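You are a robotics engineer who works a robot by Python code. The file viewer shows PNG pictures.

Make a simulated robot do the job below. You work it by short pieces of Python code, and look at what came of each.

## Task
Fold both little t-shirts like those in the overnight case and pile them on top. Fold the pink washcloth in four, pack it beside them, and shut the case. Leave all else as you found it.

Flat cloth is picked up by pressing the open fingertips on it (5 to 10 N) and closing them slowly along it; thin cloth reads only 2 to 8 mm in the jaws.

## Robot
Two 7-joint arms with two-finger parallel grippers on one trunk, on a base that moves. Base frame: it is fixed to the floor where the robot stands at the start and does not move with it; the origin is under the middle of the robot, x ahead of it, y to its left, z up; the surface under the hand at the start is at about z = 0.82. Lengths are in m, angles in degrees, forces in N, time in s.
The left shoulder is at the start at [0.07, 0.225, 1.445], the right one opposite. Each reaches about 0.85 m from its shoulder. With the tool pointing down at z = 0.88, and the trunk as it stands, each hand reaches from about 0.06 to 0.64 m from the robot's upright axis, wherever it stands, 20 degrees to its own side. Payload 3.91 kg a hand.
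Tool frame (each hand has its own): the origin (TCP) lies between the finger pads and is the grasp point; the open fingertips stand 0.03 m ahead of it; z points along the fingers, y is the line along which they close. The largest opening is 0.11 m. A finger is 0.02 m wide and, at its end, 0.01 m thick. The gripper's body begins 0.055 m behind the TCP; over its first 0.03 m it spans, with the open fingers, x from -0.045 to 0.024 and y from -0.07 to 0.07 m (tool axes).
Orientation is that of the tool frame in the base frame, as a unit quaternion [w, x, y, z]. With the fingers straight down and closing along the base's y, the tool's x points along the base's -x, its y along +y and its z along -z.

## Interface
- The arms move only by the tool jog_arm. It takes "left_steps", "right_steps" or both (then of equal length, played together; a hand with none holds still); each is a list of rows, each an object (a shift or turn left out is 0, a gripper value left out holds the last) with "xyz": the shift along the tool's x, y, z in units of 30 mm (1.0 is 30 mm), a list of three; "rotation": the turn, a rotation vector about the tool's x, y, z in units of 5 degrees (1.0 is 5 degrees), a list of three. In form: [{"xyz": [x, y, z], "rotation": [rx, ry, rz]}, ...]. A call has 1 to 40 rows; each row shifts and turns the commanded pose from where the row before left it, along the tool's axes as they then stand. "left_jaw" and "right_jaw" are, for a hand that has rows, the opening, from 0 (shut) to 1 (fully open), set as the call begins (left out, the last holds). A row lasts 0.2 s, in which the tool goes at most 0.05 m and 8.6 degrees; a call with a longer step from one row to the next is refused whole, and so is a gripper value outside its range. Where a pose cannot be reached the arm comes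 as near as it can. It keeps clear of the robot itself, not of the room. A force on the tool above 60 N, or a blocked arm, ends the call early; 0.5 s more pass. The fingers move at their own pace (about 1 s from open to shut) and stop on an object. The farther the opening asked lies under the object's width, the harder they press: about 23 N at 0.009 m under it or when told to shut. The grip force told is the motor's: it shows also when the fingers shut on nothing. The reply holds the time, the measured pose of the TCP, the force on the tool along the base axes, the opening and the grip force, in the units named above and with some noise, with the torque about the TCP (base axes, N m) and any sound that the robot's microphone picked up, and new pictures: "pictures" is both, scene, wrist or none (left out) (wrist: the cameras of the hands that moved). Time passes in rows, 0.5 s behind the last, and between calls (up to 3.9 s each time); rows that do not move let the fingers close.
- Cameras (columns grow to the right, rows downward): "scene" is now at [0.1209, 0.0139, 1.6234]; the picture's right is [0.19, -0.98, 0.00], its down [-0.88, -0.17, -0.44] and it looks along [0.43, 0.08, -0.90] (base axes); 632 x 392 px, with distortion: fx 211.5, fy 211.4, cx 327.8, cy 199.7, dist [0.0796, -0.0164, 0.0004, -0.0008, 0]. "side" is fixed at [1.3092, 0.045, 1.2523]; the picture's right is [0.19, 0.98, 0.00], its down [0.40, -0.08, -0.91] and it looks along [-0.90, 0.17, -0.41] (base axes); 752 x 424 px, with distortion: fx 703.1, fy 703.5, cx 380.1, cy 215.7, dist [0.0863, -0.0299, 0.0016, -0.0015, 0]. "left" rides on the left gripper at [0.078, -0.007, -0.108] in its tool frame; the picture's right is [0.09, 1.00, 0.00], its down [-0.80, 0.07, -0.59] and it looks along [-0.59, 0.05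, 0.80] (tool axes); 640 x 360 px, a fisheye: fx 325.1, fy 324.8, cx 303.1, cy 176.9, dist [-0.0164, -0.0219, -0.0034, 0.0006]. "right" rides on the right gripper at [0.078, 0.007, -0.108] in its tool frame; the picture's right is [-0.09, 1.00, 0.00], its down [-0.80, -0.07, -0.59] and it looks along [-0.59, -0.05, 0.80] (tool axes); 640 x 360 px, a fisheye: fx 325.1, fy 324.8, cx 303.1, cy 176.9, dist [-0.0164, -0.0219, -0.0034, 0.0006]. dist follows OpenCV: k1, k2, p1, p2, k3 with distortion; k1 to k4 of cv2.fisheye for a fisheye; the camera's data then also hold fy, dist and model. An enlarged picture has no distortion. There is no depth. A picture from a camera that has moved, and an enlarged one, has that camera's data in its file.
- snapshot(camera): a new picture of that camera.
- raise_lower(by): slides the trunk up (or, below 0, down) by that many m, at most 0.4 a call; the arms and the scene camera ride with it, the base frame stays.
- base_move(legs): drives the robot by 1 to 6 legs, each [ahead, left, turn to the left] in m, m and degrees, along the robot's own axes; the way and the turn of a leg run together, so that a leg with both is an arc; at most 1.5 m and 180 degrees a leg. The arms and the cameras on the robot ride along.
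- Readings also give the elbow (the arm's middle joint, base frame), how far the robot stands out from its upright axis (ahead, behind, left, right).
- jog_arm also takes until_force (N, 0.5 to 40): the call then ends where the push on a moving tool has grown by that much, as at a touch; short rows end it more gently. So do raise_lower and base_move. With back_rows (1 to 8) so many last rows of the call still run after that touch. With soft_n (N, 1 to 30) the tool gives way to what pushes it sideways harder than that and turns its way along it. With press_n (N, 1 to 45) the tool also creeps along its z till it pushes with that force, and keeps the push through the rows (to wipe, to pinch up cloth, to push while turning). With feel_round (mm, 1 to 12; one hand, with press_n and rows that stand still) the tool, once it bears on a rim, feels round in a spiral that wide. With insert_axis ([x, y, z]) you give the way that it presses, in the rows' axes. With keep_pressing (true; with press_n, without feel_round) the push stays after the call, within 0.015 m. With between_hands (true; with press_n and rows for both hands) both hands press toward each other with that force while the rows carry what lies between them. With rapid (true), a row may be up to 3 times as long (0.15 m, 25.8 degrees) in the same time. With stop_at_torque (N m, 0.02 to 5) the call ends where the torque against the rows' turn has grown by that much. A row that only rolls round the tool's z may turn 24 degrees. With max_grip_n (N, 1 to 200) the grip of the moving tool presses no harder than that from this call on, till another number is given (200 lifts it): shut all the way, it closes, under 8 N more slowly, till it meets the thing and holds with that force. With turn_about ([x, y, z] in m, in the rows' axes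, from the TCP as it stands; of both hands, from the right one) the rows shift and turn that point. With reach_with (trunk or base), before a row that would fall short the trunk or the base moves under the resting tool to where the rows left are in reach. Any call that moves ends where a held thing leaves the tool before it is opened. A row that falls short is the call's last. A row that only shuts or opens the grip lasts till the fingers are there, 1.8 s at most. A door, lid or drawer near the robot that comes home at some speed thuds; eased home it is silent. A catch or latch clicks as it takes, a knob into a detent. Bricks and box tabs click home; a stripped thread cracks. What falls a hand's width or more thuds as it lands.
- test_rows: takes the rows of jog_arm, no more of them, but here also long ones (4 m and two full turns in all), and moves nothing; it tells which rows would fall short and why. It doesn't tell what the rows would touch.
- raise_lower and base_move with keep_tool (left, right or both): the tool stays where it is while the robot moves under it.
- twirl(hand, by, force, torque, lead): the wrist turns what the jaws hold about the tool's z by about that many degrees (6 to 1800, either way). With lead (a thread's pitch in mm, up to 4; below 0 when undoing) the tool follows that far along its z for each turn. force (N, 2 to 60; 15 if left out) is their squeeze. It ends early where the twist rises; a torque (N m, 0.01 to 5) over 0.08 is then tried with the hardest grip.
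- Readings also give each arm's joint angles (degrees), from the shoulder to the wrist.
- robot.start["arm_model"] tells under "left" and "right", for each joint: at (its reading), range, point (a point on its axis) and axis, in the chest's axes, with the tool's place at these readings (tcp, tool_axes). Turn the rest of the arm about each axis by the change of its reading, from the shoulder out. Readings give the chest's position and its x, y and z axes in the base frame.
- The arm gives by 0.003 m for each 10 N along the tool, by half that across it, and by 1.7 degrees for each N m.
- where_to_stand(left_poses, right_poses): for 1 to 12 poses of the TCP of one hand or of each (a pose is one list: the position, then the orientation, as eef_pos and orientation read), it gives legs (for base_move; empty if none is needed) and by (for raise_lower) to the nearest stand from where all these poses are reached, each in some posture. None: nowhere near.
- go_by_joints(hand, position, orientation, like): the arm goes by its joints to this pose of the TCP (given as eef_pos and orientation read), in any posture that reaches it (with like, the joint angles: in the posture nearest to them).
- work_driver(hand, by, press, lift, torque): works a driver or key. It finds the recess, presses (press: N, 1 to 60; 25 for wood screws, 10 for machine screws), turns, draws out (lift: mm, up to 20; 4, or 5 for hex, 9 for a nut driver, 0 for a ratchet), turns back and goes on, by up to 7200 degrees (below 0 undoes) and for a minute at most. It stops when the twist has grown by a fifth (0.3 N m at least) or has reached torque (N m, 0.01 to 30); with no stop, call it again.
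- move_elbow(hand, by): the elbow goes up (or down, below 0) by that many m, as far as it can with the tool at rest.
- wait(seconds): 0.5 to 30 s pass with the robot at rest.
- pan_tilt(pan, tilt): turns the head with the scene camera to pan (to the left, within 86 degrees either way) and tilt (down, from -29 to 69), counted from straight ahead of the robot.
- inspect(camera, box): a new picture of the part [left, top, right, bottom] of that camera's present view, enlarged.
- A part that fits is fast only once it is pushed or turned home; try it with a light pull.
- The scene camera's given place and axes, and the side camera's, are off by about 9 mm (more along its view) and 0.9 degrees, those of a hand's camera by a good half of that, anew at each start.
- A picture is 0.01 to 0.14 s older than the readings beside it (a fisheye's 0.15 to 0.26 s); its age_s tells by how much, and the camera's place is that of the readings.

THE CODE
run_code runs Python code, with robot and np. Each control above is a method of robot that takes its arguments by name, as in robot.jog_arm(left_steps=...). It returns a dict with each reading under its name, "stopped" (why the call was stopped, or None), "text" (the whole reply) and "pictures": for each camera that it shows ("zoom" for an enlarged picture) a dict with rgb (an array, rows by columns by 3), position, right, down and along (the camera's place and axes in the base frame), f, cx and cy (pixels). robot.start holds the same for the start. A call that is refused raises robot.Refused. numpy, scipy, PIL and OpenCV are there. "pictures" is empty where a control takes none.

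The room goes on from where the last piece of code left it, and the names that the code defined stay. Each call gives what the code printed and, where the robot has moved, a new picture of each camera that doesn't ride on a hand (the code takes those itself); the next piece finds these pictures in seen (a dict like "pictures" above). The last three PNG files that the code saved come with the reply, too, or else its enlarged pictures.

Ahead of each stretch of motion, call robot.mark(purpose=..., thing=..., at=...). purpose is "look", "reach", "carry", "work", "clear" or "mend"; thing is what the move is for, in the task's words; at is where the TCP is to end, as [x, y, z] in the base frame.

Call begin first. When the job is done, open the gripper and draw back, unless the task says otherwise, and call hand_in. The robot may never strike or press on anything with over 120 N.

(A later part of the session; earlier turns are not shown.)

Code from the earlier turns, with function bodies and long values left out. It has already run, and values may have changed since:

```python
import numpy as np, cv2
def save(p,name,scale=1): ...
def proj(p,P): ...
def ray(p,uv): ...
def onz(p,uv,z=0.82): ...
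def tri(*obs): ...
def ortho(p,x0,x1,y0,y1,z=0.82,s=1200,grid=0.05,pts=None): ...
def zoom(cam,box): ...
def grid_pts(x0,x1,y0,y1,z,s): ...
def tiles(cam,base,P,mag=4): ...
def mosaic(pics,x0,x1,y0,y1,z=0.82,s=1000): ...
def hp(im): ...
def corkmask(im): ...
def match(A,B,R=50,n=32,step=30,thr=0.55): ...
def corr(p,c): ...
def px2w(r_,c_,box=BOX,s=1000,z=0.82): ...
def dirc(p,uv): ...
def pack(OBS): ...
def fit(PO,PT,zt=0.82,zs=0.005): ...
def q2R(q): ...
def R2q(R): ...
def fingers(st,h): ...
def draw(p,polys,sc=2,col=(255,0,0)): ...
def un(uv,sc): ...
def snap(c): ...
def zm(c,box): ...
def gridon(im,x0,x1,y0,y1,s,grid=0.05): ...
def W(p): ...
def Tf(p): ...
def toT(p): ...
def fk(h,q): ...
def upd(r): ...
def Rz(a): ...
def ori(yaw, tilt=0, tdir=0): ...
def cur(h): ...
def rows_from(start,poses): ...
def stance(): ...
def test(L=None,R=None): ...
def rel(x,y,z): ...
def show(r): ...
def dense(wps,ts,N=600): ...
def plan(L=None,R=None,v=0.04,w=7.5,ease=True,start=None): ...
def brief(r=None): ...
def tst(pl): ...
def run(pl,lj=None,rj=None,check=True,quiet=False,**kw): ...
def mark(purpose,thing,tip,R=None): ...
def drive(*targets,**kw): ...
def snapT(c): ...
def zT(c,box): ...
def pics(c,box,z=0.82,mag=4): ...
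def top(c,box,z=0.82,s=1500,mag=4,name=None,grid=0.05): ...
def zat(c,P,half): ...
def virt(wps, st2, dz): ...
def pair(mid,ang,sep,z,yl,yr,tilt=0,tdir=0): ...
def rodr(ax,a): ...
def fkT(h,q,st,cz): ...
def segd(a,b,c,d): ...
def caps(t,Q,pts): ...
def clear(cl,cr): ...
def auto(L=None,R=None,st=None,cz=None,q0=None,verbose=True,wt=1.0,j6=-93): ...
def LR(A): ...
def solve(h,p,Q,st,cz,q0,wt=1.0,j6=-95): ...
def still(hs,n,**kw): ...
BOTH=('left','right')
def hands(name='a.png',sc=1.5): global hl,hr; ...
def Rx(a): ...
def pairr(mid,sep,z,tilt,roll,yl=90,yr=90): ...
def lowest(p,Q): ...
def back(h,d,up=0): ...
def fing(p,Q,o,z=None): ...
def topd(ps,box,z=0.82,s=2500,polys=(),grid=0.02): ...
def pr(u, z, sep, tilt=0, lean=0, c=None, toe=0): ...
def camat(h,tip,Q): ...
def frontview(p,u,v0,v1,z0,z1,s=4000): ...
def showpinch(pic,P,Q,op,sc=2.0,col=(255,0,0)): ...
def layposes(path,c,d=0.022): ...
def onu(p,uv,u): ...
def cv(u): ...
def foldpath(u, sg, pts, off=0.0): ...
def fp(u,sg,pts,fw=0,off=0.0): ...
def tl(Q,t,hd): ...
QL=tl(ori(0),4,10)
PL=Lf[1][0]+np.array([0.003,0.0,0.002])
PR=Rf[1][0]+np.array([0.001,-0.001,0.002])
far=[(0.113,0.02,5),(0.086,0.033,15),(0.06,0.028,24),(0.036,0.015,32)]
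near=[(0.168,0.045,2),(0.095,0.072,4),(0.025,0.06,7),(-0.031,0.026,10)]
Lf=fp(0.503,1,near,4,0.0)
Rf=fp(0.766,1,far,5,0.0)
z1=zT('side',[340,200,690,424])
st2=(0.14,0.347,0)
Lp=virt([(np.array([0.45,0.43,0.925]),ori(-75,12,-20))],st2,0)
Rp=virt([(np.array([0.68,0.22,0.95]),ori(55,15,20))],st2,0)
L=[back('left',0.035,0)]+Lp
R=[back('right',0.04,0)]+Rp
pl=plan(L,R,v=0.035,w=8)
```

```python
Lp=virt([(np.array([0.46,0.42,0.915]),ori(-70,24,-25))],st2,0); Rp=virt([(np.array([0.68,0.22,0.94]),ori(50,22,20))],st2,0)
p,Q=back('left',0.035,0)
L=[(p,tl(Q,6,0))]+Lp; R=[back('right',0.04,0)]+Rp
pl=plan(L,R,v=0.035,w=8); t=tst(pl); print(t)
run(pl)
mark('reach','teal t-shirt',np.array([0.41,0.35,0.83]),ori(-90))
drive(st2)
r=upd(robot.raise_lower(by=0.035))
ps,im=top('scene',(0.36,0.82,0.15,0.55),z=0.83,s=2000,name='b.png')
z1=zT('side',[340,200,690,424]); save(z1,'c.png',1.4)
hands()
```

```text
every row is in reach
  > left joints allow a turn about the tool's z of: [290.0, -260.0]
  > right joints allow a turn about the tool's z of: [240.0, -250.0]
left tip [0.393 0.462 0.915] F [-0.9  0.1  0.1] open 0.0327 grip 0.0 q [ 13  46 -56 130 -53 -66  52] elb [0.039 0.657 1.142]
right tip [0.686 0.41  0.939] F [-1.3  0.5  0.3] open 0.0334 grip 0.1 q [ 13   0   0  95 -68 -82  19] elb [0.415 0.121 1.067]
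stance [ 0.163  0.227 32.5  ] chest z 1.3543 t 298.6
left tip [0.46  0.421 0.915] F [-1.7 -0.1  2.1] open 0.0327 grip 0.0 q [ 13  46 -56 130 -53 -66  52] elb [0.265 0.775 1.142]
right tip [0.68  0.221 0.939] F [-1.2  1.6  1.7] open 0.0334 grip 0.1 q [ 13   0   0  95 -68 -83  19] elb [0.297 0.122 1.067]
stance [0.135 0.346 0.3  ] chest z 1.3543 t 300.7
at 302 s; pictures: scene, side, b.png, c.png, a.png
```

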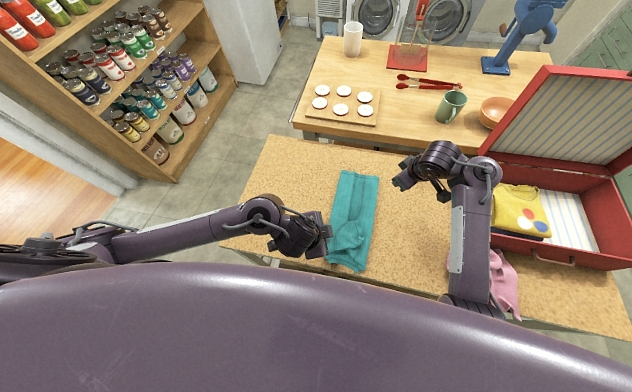

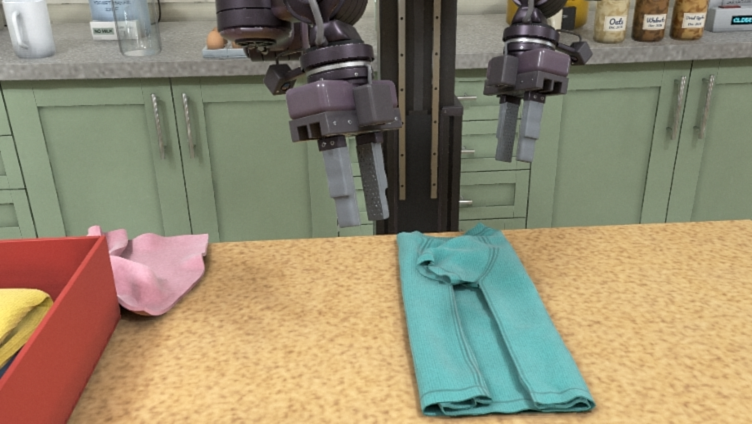

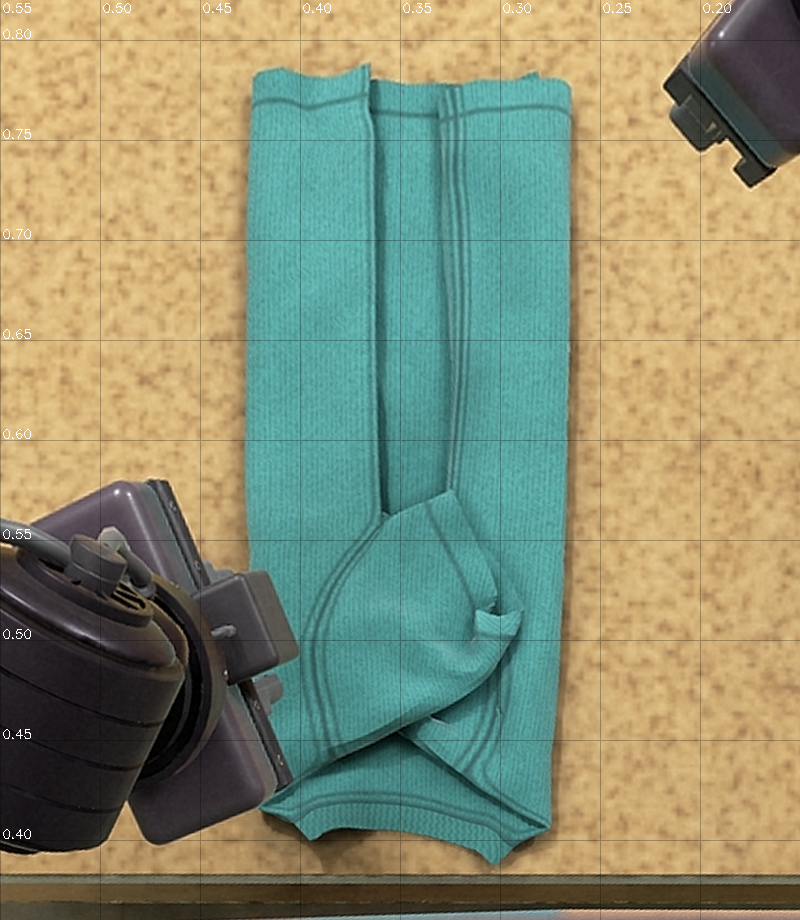

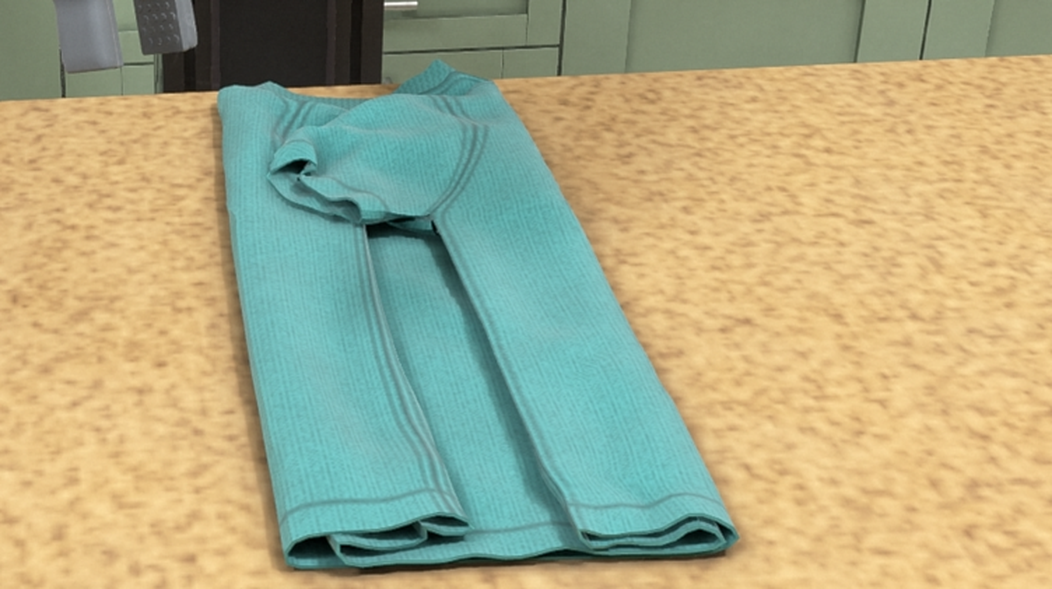

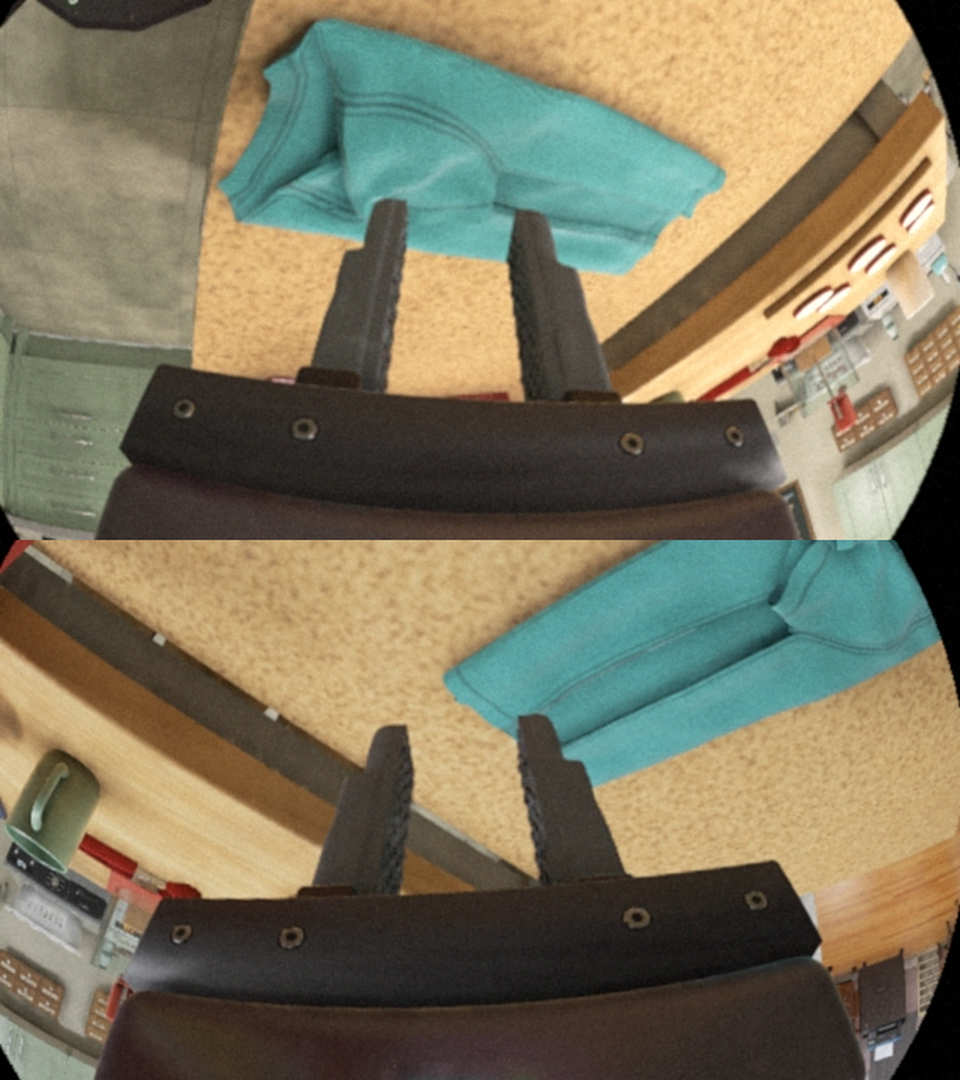

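```python
Q=ori(-90,3,0); P=np.array([0.4185,0.347,0.827])
L=[(np.array([0.42,0.355,0.87]),ori(-88,8,-20)),(P,Q)]
print(tst(plan(L+[(P+np.array([-0.03,0,0.004]),ori(-90,8,0)),(P+np.array([-0.06,0,0.002]),ori(-90,12,0))])))
mark('reach','teal t-shirt',P,Q)
run(plan(L,v=0.03),lj=0.28,quiet=True)
mark('work','teal t-shirt',P+np.array([-0.06,0,0]),Q)
still(['left'],5,press_n=7)
still(['left'],7,press_n=7,left_jaw=0,max_grip_n=25)
hl=snapT('left'); save(hl,'a.png',1.5)
```

```text
every row is in reach
  > left joints allow a turn about the tool's z of: [280.0, -280.0]
left tip [0.418 0.347 0.821] F [ 0.  -0.4  5.8] open 0.0296 grip 0.1 q [  8  14 -53  93 -65 -76  28] elb [0.257 0.63  1.099]
right tip [0.68  0.221 0.974] F [-0.6  1.8 -0.7] open 0.0334 grip 0.1 q [ 13   0   0  95 -68 -83  19] elb [0.297 0.123 1.101]
stance [0.135 0.346 0.3  ] chest z 1.3888 t 305.2
  > left joints allow a turn about the tool's z of: [280.0, -280.0]
left tip [0.42  0.347 0.821] F [-0.6  1.4  6.6] open 0.003 grip 5.8 q [  8  14 -53  93 -65 -76  28] elb [0.258 0.63  1.099]
right tip [0.68  0.221 0.974] F [-2.1  1.5 -0.5] open 0.0334 grip 0.0 q [ 13   0   0  95 -68 -83  19] elb [0.297 0.123 1.101]
stance [0.135 0.346 0.3  ] chest z 1.3887 t 311.6
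at 312 s; pictures: scene, side, a.png
```

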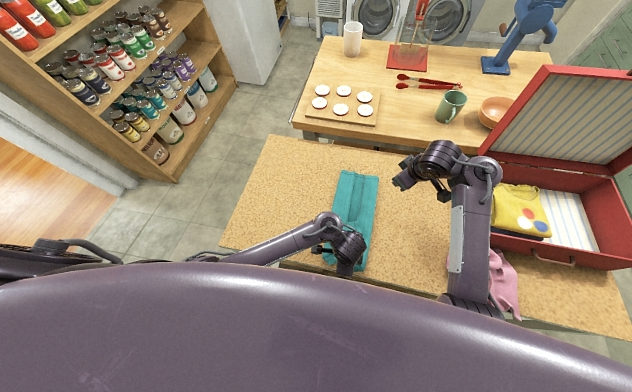

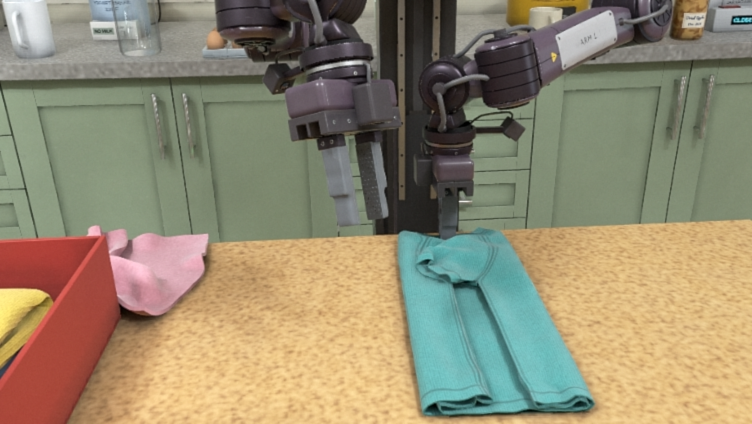

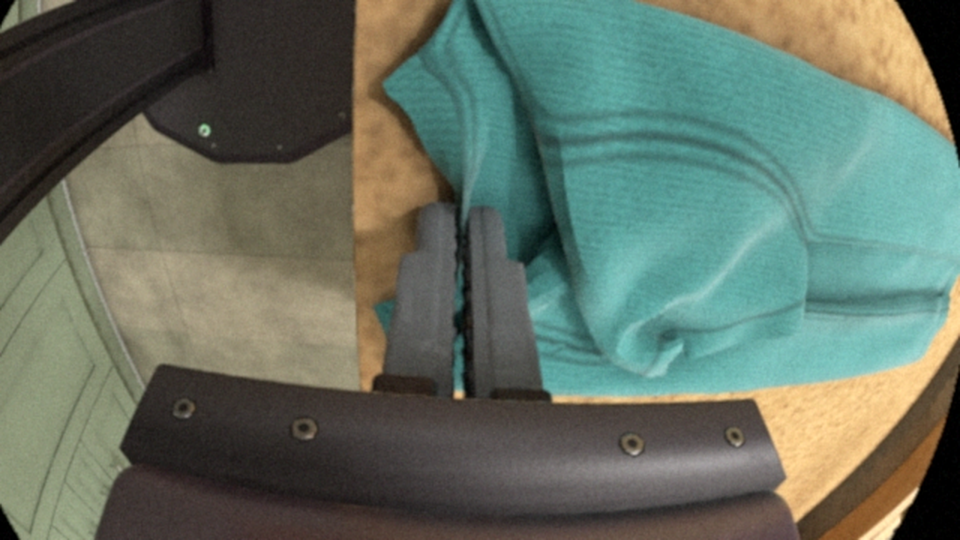

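```python
CC=0.346
L=[(np.array([0.41,0.347,0.829]),ori(-90,6,0)),(np.array([0.385,0.347,0.829]),ori(-90,12,0)),(np.array([0.361,0.347,0.828]),ori(-90,18,0))]
run(plan(L,v=0.012,w=4),quiet=True)
mark('clear','teal t-shirt',np.array([0.42,0.40,0.91]),ori(-90))
still(['left'],2,left_jaw=0.33)
a,b=pr(0.70,0.885,0.116,5,10)
L=[back('left',0.03,0.005),(np.array([0.44,0.39,0.91]),ori(-90,22,-20)),a]
p,Q=cur('right')
R=[(p+np.array([0.002,0.005,-0.01]),Q),(np.array([0.69,0.25,0.93]),ori(70,15,30)),b]
pl=plan(L,R,v=0.035,w=7); print(tst(pl))
mark('reach','teal t-shirt',a[0],a[1])
run(pl,rj=0.33)
hands()
ps,im=top('scene',(0.36,0.82,0.15,0.55),z=0.83,s=2000,name='b.png')
z1=zT('side',[340,200,690,424]); save(z1,'c.png',1.4)
```

```text
> left joints allow a turn about the tool's z of: [220.0, -280.0]
left tip [0.36  0.347 0.825] F [-1.5  1.6  0.8] open 0.0357 grip 0.1 q [ 28  25 -99 106 -30 -78  38] elb [0.334 0.681 1.14 ]
right tip [0.68  0.221 0.974] F [-2.3  2.2  0. ] open 0.0334 grip 0.1 q [ 13   0   0  95 -68 -83  19] elb [0.297 0.123 1.101]
stance [0.135 0.346 0.3  ] chest z 1.3887 t 314.7
every row is in reach
  > left joints allow a turn about the tool's z of: [240.0, -190.0]
  > right joints allow a turn about the tool's z of: [110.0, -240.0]
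left tip [0.7   0.403 0.884] F [-1.5  0.4  1.1] open 0.0357 grip 0.1 q [ 45  12 -46  55 -70 -44  11] elb [0.425 0.619 1.188]
right tip [0.7   0.288 0.885] F [-0.9  0.7  2.1] open 0.0365 grip 0.0 q [ 33   4 -19  58 -66 -67  -9] elb [0.387 0.11  1.147]
stance [0.135 0.346 0.3  ] chest z 1.3891 t 319.6
at 320 s; pictures: scene, side, a.png, b.png, c.png
```

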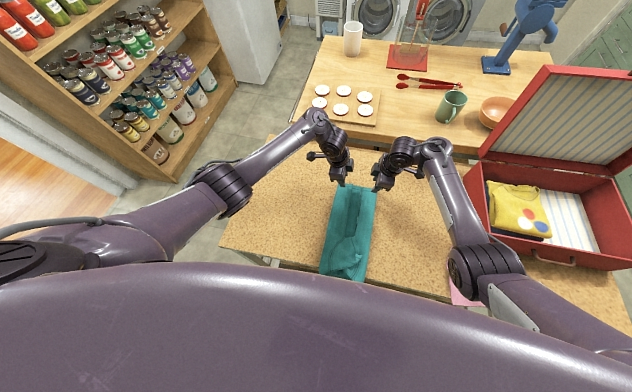

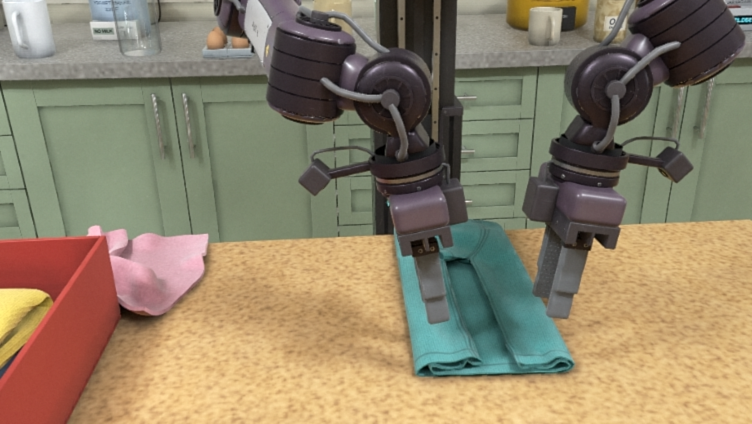

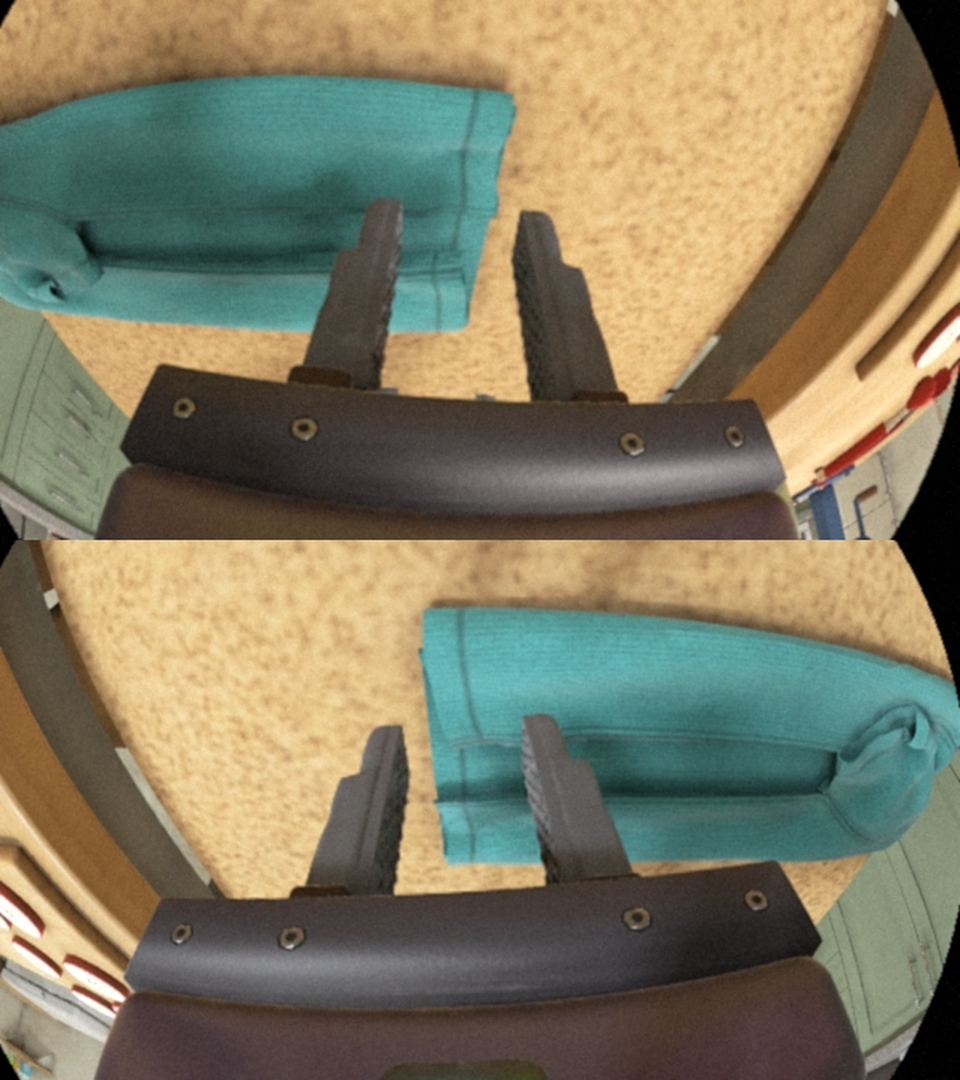

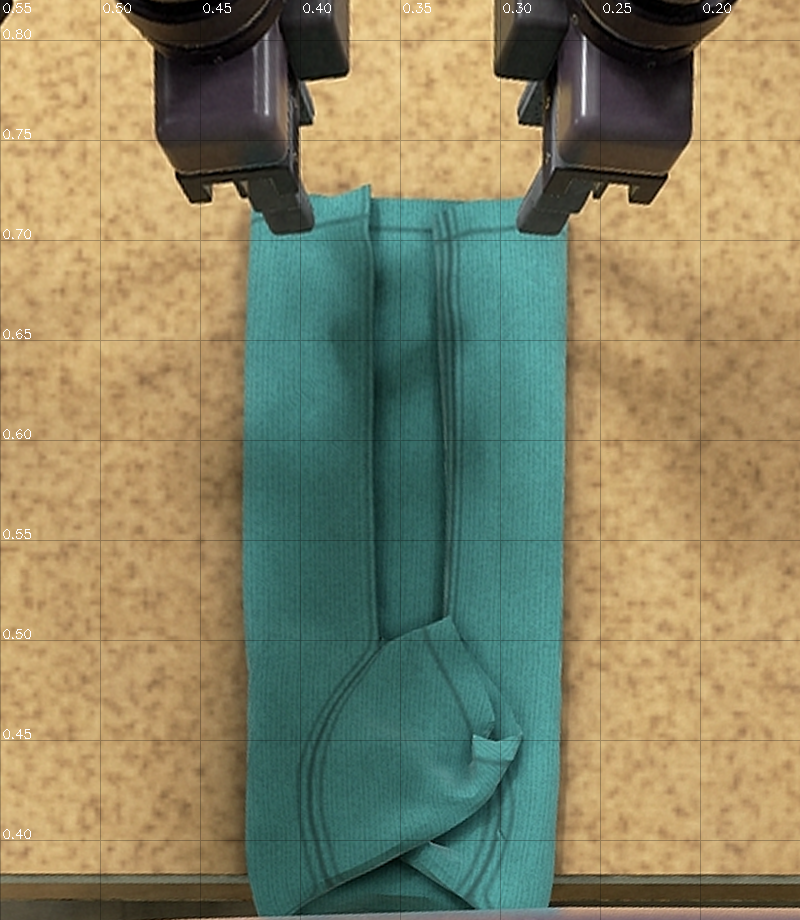

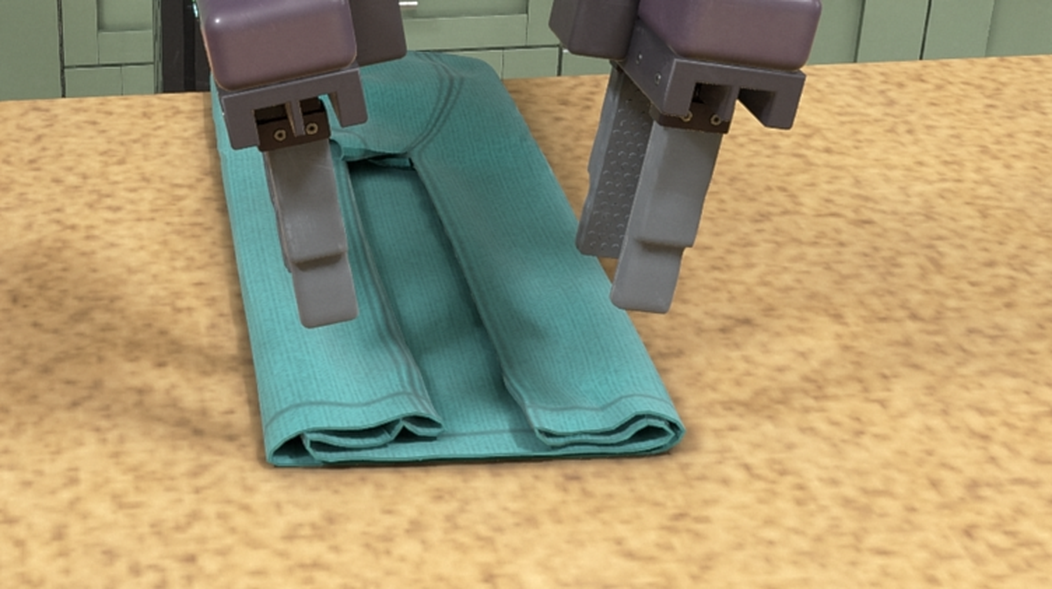

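```python
CC=0.347
a,b=pr(0.7065,0.829,0.124,-3,4)
arc=[pr(0.69,0.87,0.124,3,6),pr(0.63,0.93,0.124,12,8),pr(0.555,0.955,0.124,24,9),pr(0.47,0.93,0.124,36,9),pr(0.41,0.89,0.124,46,9),pr(0.382,0.866,0.124,50,9)]
L,R=LR([(a,b)]+arc); print(tst(plan(L,R,v=0.025,w=6)))
mark('work','teal t-shirt',a[0],a[1])
run(plan([a],[b],v=0.02),quiet=True)
still(BOTH,5,press_n=8)
hands()
```

```text
every row is in reach
  > left joints allow a turn about the tool's z of: [150.0, -190.0]
  > right joints allow a turn about the tool's z of: [140.0, -160.0]
left tip [0.709 0.408 0.823] F [0.7 1.9 6.4] open 0.0357 grip 0.1 q [ 57  -7 -43   8 -54 -44 -15] elb [0.462 0.522 1.239]
right tip [0.706 0.285 0.823] F [-0.3  0.7  4.5] open 0.0365 grip 0.0 q [ 45  -3 -26  27 -50 -62 -24] elb [0.434 0.145 1.191]
stance [0.135 0.346 0.3  ] chest z 1.3894 t 323.2
at 323 s; pictures: scene, side, a.png
```

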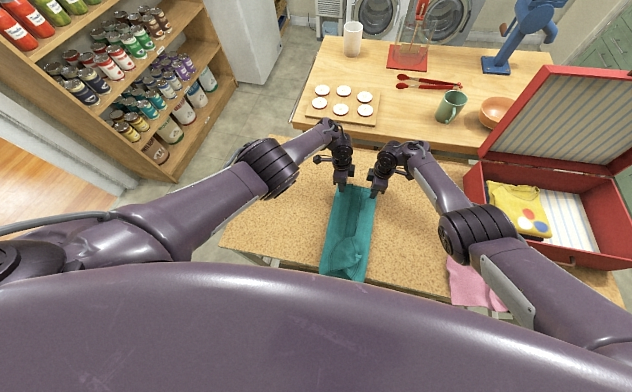

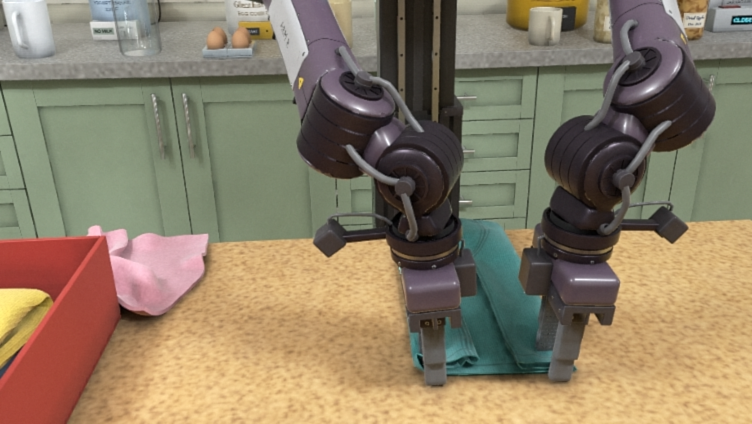

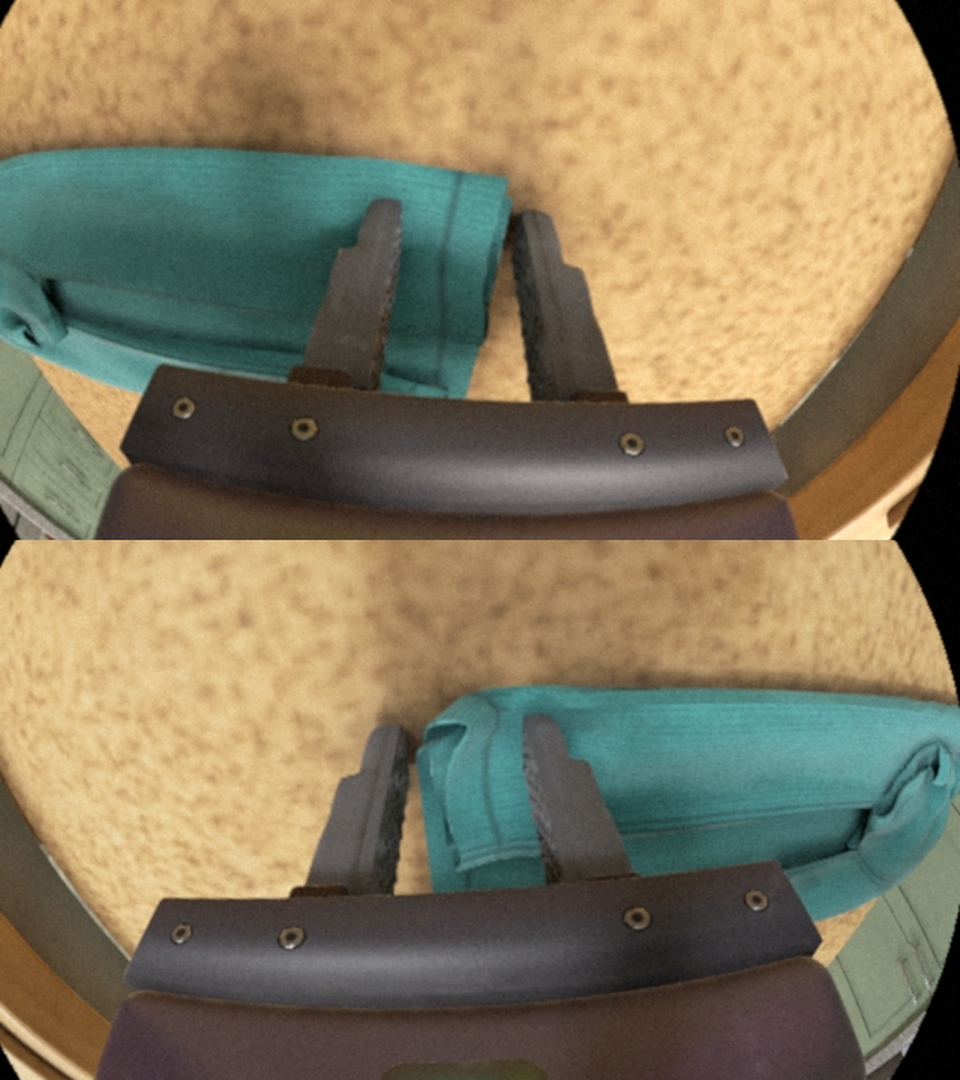

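```python
still(BOTH,7,press_n=8,left_jaw=0,right_jaw=0,max_grip_n=25)
L,R=LR(arc[:1])
run(plan(L,R,v=0.02,w=5))
hands()
z1=zT('side',[340,200,690,424]); save(z1,'c.png',1.4)
```

```text
> left joints allow a turn about the tool's z of: [150.0, -190.0]
  > right joints allow a turn about the tool's z of: [140.0, -160.0]
left tip [0.708 0.406 0.823] F [-2.5  1.9  9.1] open 0.0034 grip 23.1 q [ 57  -8 -41   6 -53 -44 -17] elb [0.464 0.52  1.241]
right tip [0.706 0.285 0.823] F [-1.5  0.6  6.5] open 0.0042 grip 23.2 q [ 46  -3 -26  26 -49 -62 -24] elb [0.436 0.146 1.193]
stance [0.135 0.346 0.3  ] chest z 1.3893 t 325.8
  > left joints allow a turn about the tool's z of: [240.0, -230.0]
  > right joints allow a turn about the tool's z of: [130.0, -240.0]
left tip [0.689 0.411 0.868] F [-0.9 -0.4  0.6] open 0.0034 grip 23.5 q [ 46  11 -51  52 -71 -45  15] elb [0.43  0.612 1.193]
right tip [0.69  0.286 0.868] F [-0.4  0.3 -0.1] open 0.0038 grip 23.3 q [ 34   3 -23  55 -64 -69  -8] elb [0.39  0.113 1.149]
stance [0.135 0.346 0.3  ] chest z 1.3888 t 327.6
at 328 s; pictures: scene, side, a.png, c.png
```

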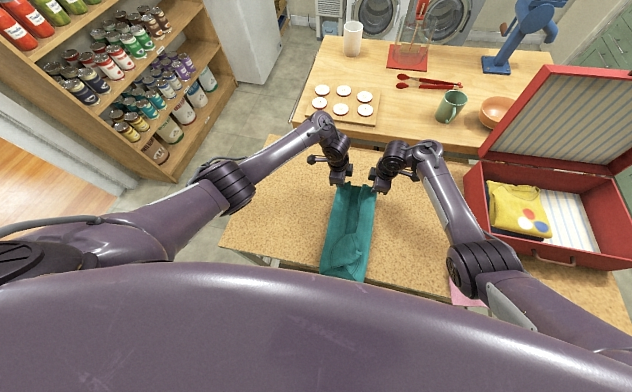

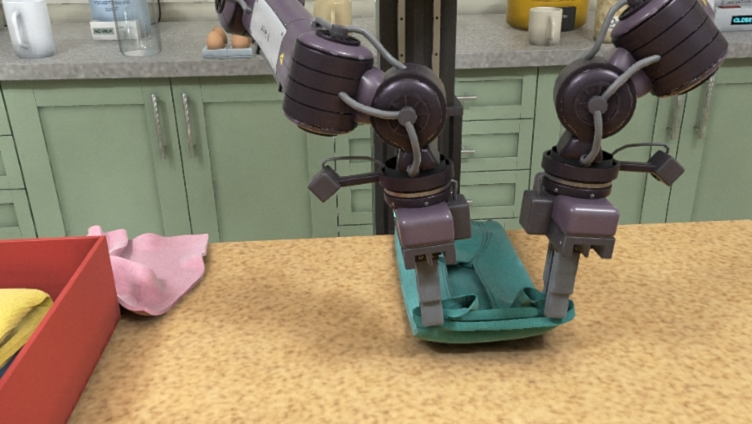

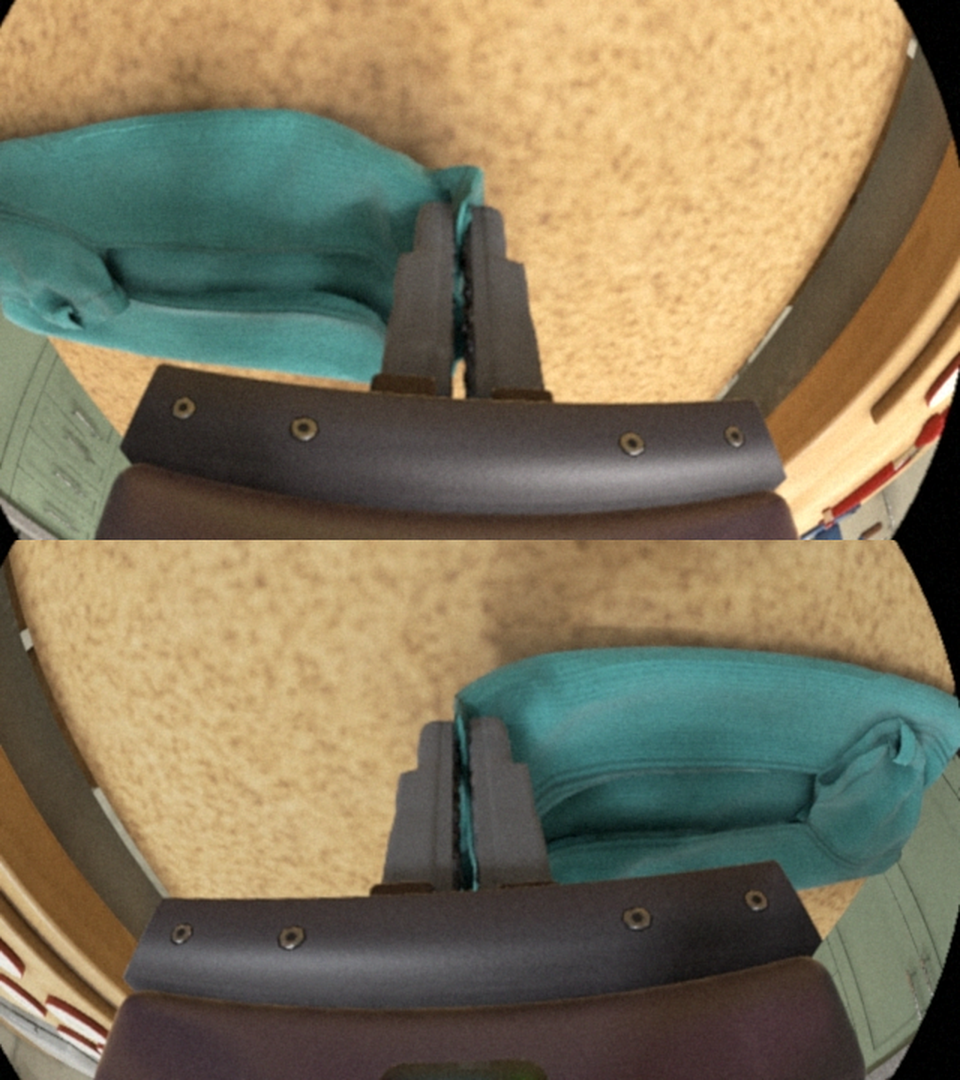

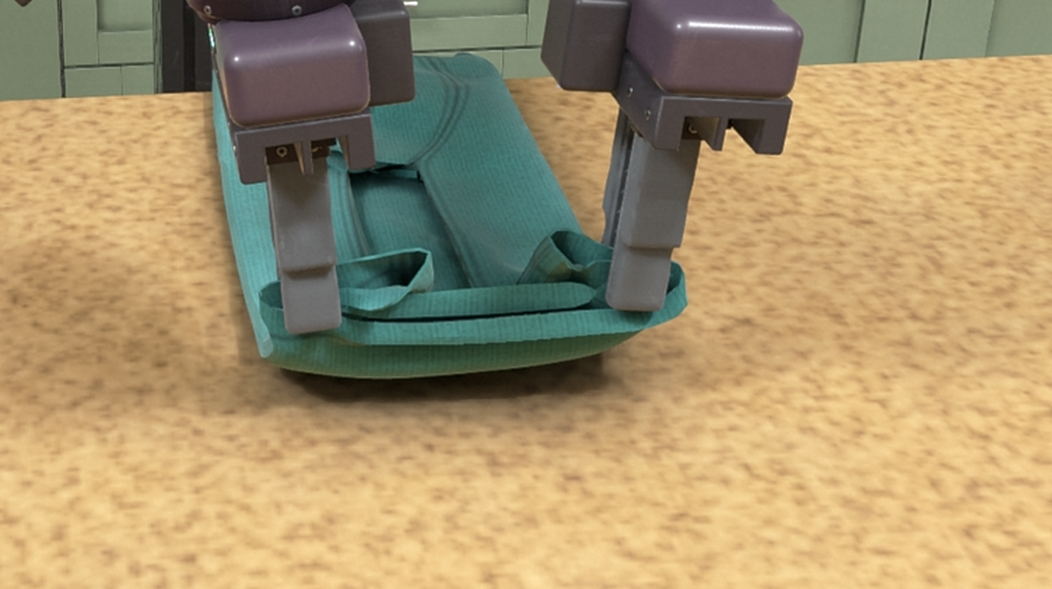

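```python
arc=[pr(0.63,0.93,0.124,12,8),pr(0.555,0.955,0.124,24,9),pr(0.47,0.93,0.124,36,9),pr(0.41,0.89,0.124,46,9),pr(0.379,0.864,0.124,50,9)]
L,R=LR(arc)
mark('work','teal t-shirt',L[-1][0],L[-1][1])
run(plan(L,R,v=0.025,w=6))
hands()
ps,im=top('scene',(0.36,0.66,0.2,0.5),z=0.84,s=2400,name='b.png')
z1=zT('side',[360,170,580,310]); save(z1,'c.png',1.4)
```

```text
> left joints allow a turn about the tool's z of: [110.0, -270.0]
  > right joints allow a turn about the tool's z of: [240.0, -110.0]
left tip [0.379 0.41  0.862] F [-1.9 -1.2  0.8] open 0.0034 grip 22.3 q [-10  36 -89 106  69 -23 -63] elb [0.16  0.732 1.139]
right tip [0.379 0.285 0.864] F [-3.   4.3  2.9] open 0.0038 grip 23.2 q [   9   33 -114  104   83  -36  -57] elb [ 0.244 -0.026  1.129]
stance [0.135 0.346 0.3  ] chest z 1.389 t 334.3
at 334 s; pictures: scene, side, a.png, b.png, c.png
```

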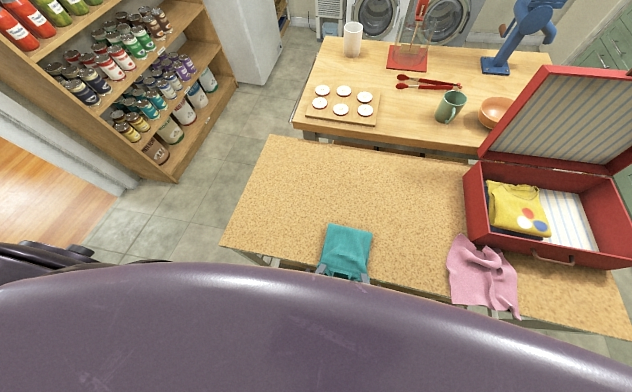

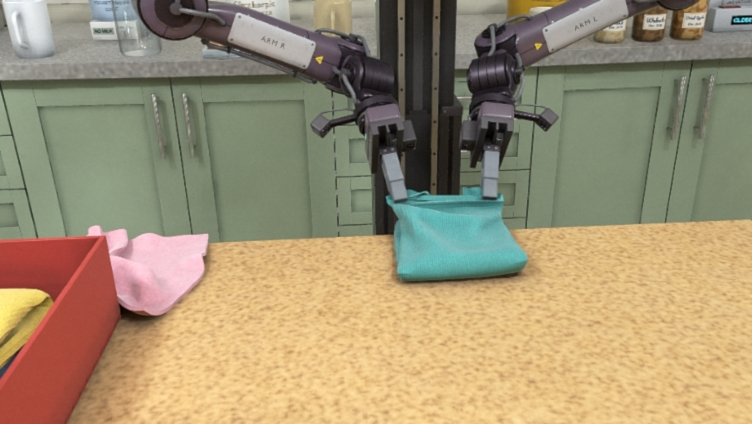

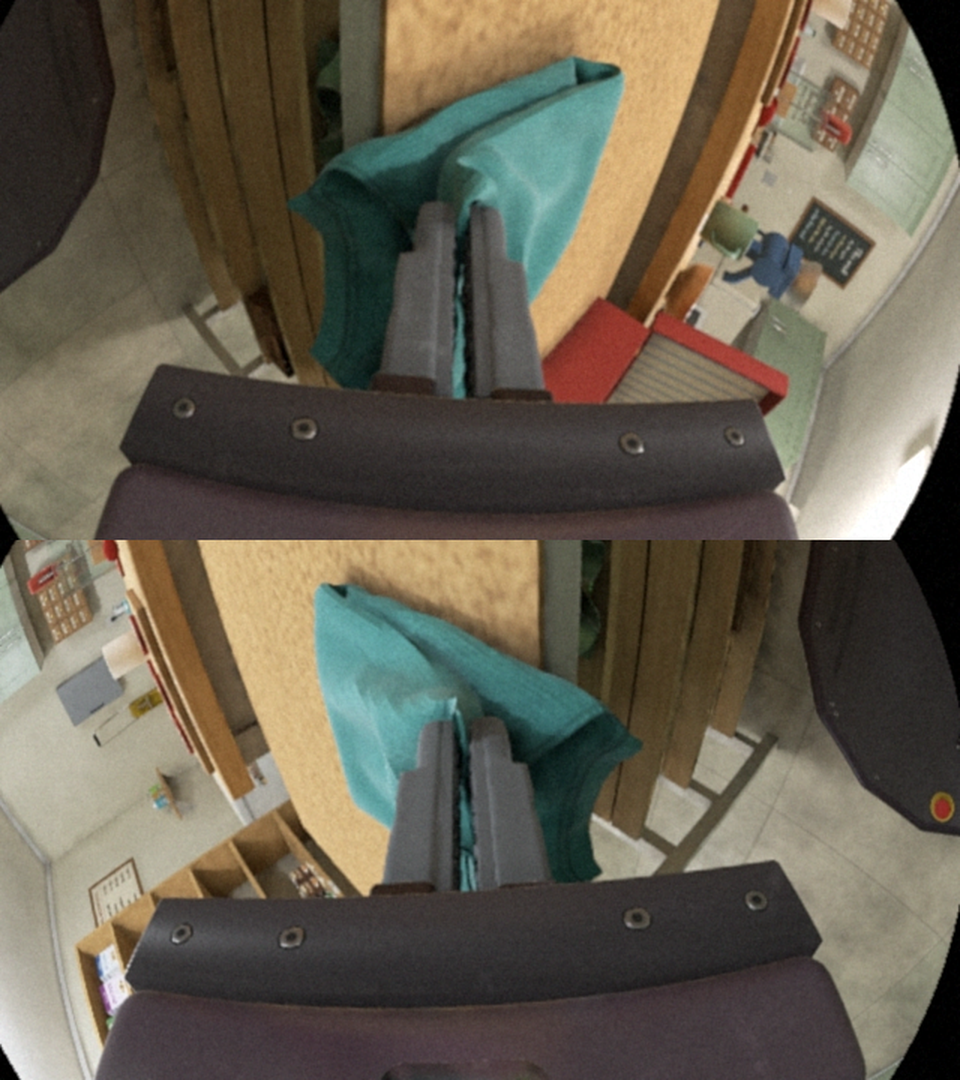

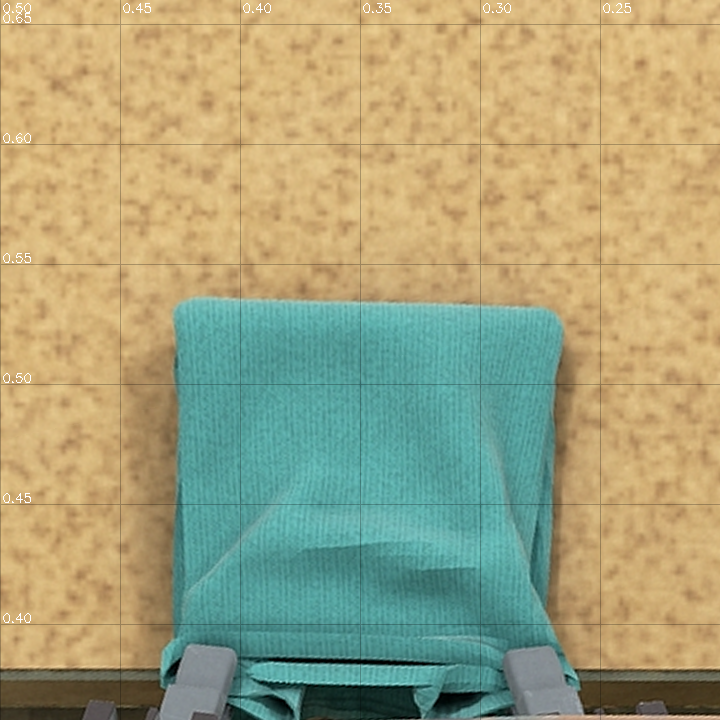

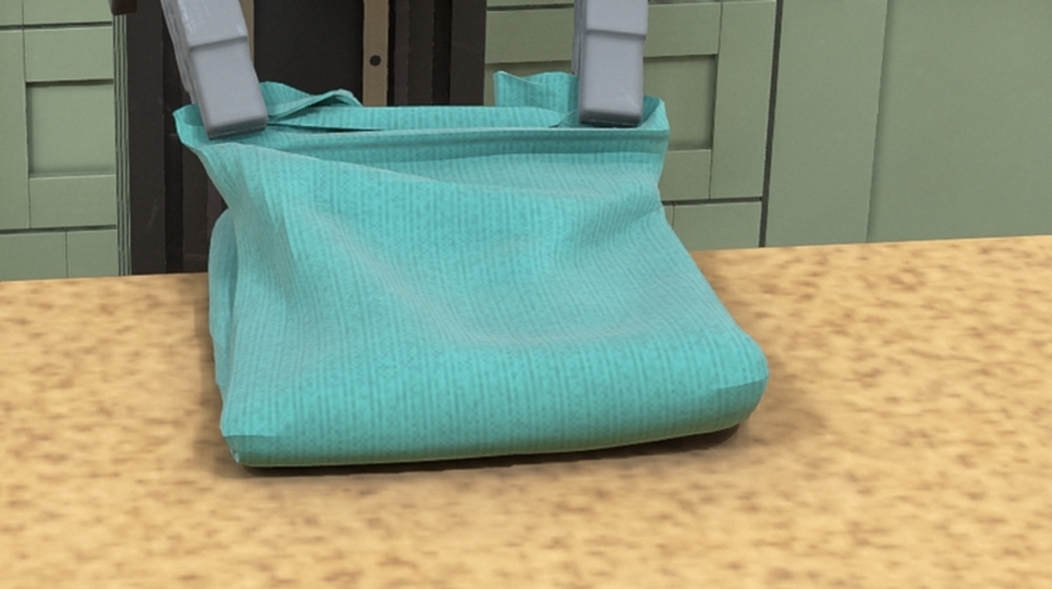

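```python
L,R=LR([pr(0.373,0.856,0.124,54,9)])
run(plan(L,R,v=0.01,w=3),quiet=True)
mark('clear','teal t-shirt',np.array([0.32,0.347,0.89]),ori(0,55))
still(BOTH,2,left_jaw=0.35,right_jaw=0.35)
L,R=LR([pr(0.345,0.872,0.126,54,9),pr(0.325,0.90,0.13,52,9)])
pl=plan(L,R,v=0.02,w=4); print(tst(pl))
run(pl)
hands()
ps,im=top('scene',(0.36,0.66,0.2,0.5),z=0.84,s=2400,name='b.png')
z1=zT('side',[360,170,580,310]); save(z1,'c.png',1.4)
```

```text
> left joints allow a turn about the tool's z of: [110.0, -270.0]
  > right joints allow a turn about the tool's z of: [240.0, -110.0]
left tip [0.373 0.41  0.856] F [-2.4 -1.2  0.1] open 0.0384 grip 0.0 q [-12  34 -90 101  72 -19 -63] elb [0.153 0.72  1.133]
right tip [0.373 0.285 0.855] F [-3.4  4.1  1.9] open 0.0388 grip 0.1 q [   4   31 -110   98   84  -28  -57] elb [ 0.22  -0.018  1.122]
stance [0.135 0.346 0.3  ] chest z 1.3885 t 337.3
every row is in reach
  > left joints allow a turn about the tool's z of: [100.0, -260.0]
  > right joints allow a turn about the tool's z of: [250.0, -100.0]
left tip [0.325 0.412 0.899] F [-3.  -1.5  0.3] open 0.0384 grip 0.1 q [-26  36 -83 112  71 -11 -73] elb [0.095 0.731 1.161]
right tip [0.325 0.282 0.9  ] F [-2.6  3.1  0.2] open 0.0388 grip 0.1 q [-14  36 -98 110  82 -18 -71] elb [ 0.147 -0.038  1.142]
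stance [0.135 0.346 0.3  ] chest z 1.389 t 338.8
at 339 s; pictures: scene, side, a.png, b.png, c.png
```

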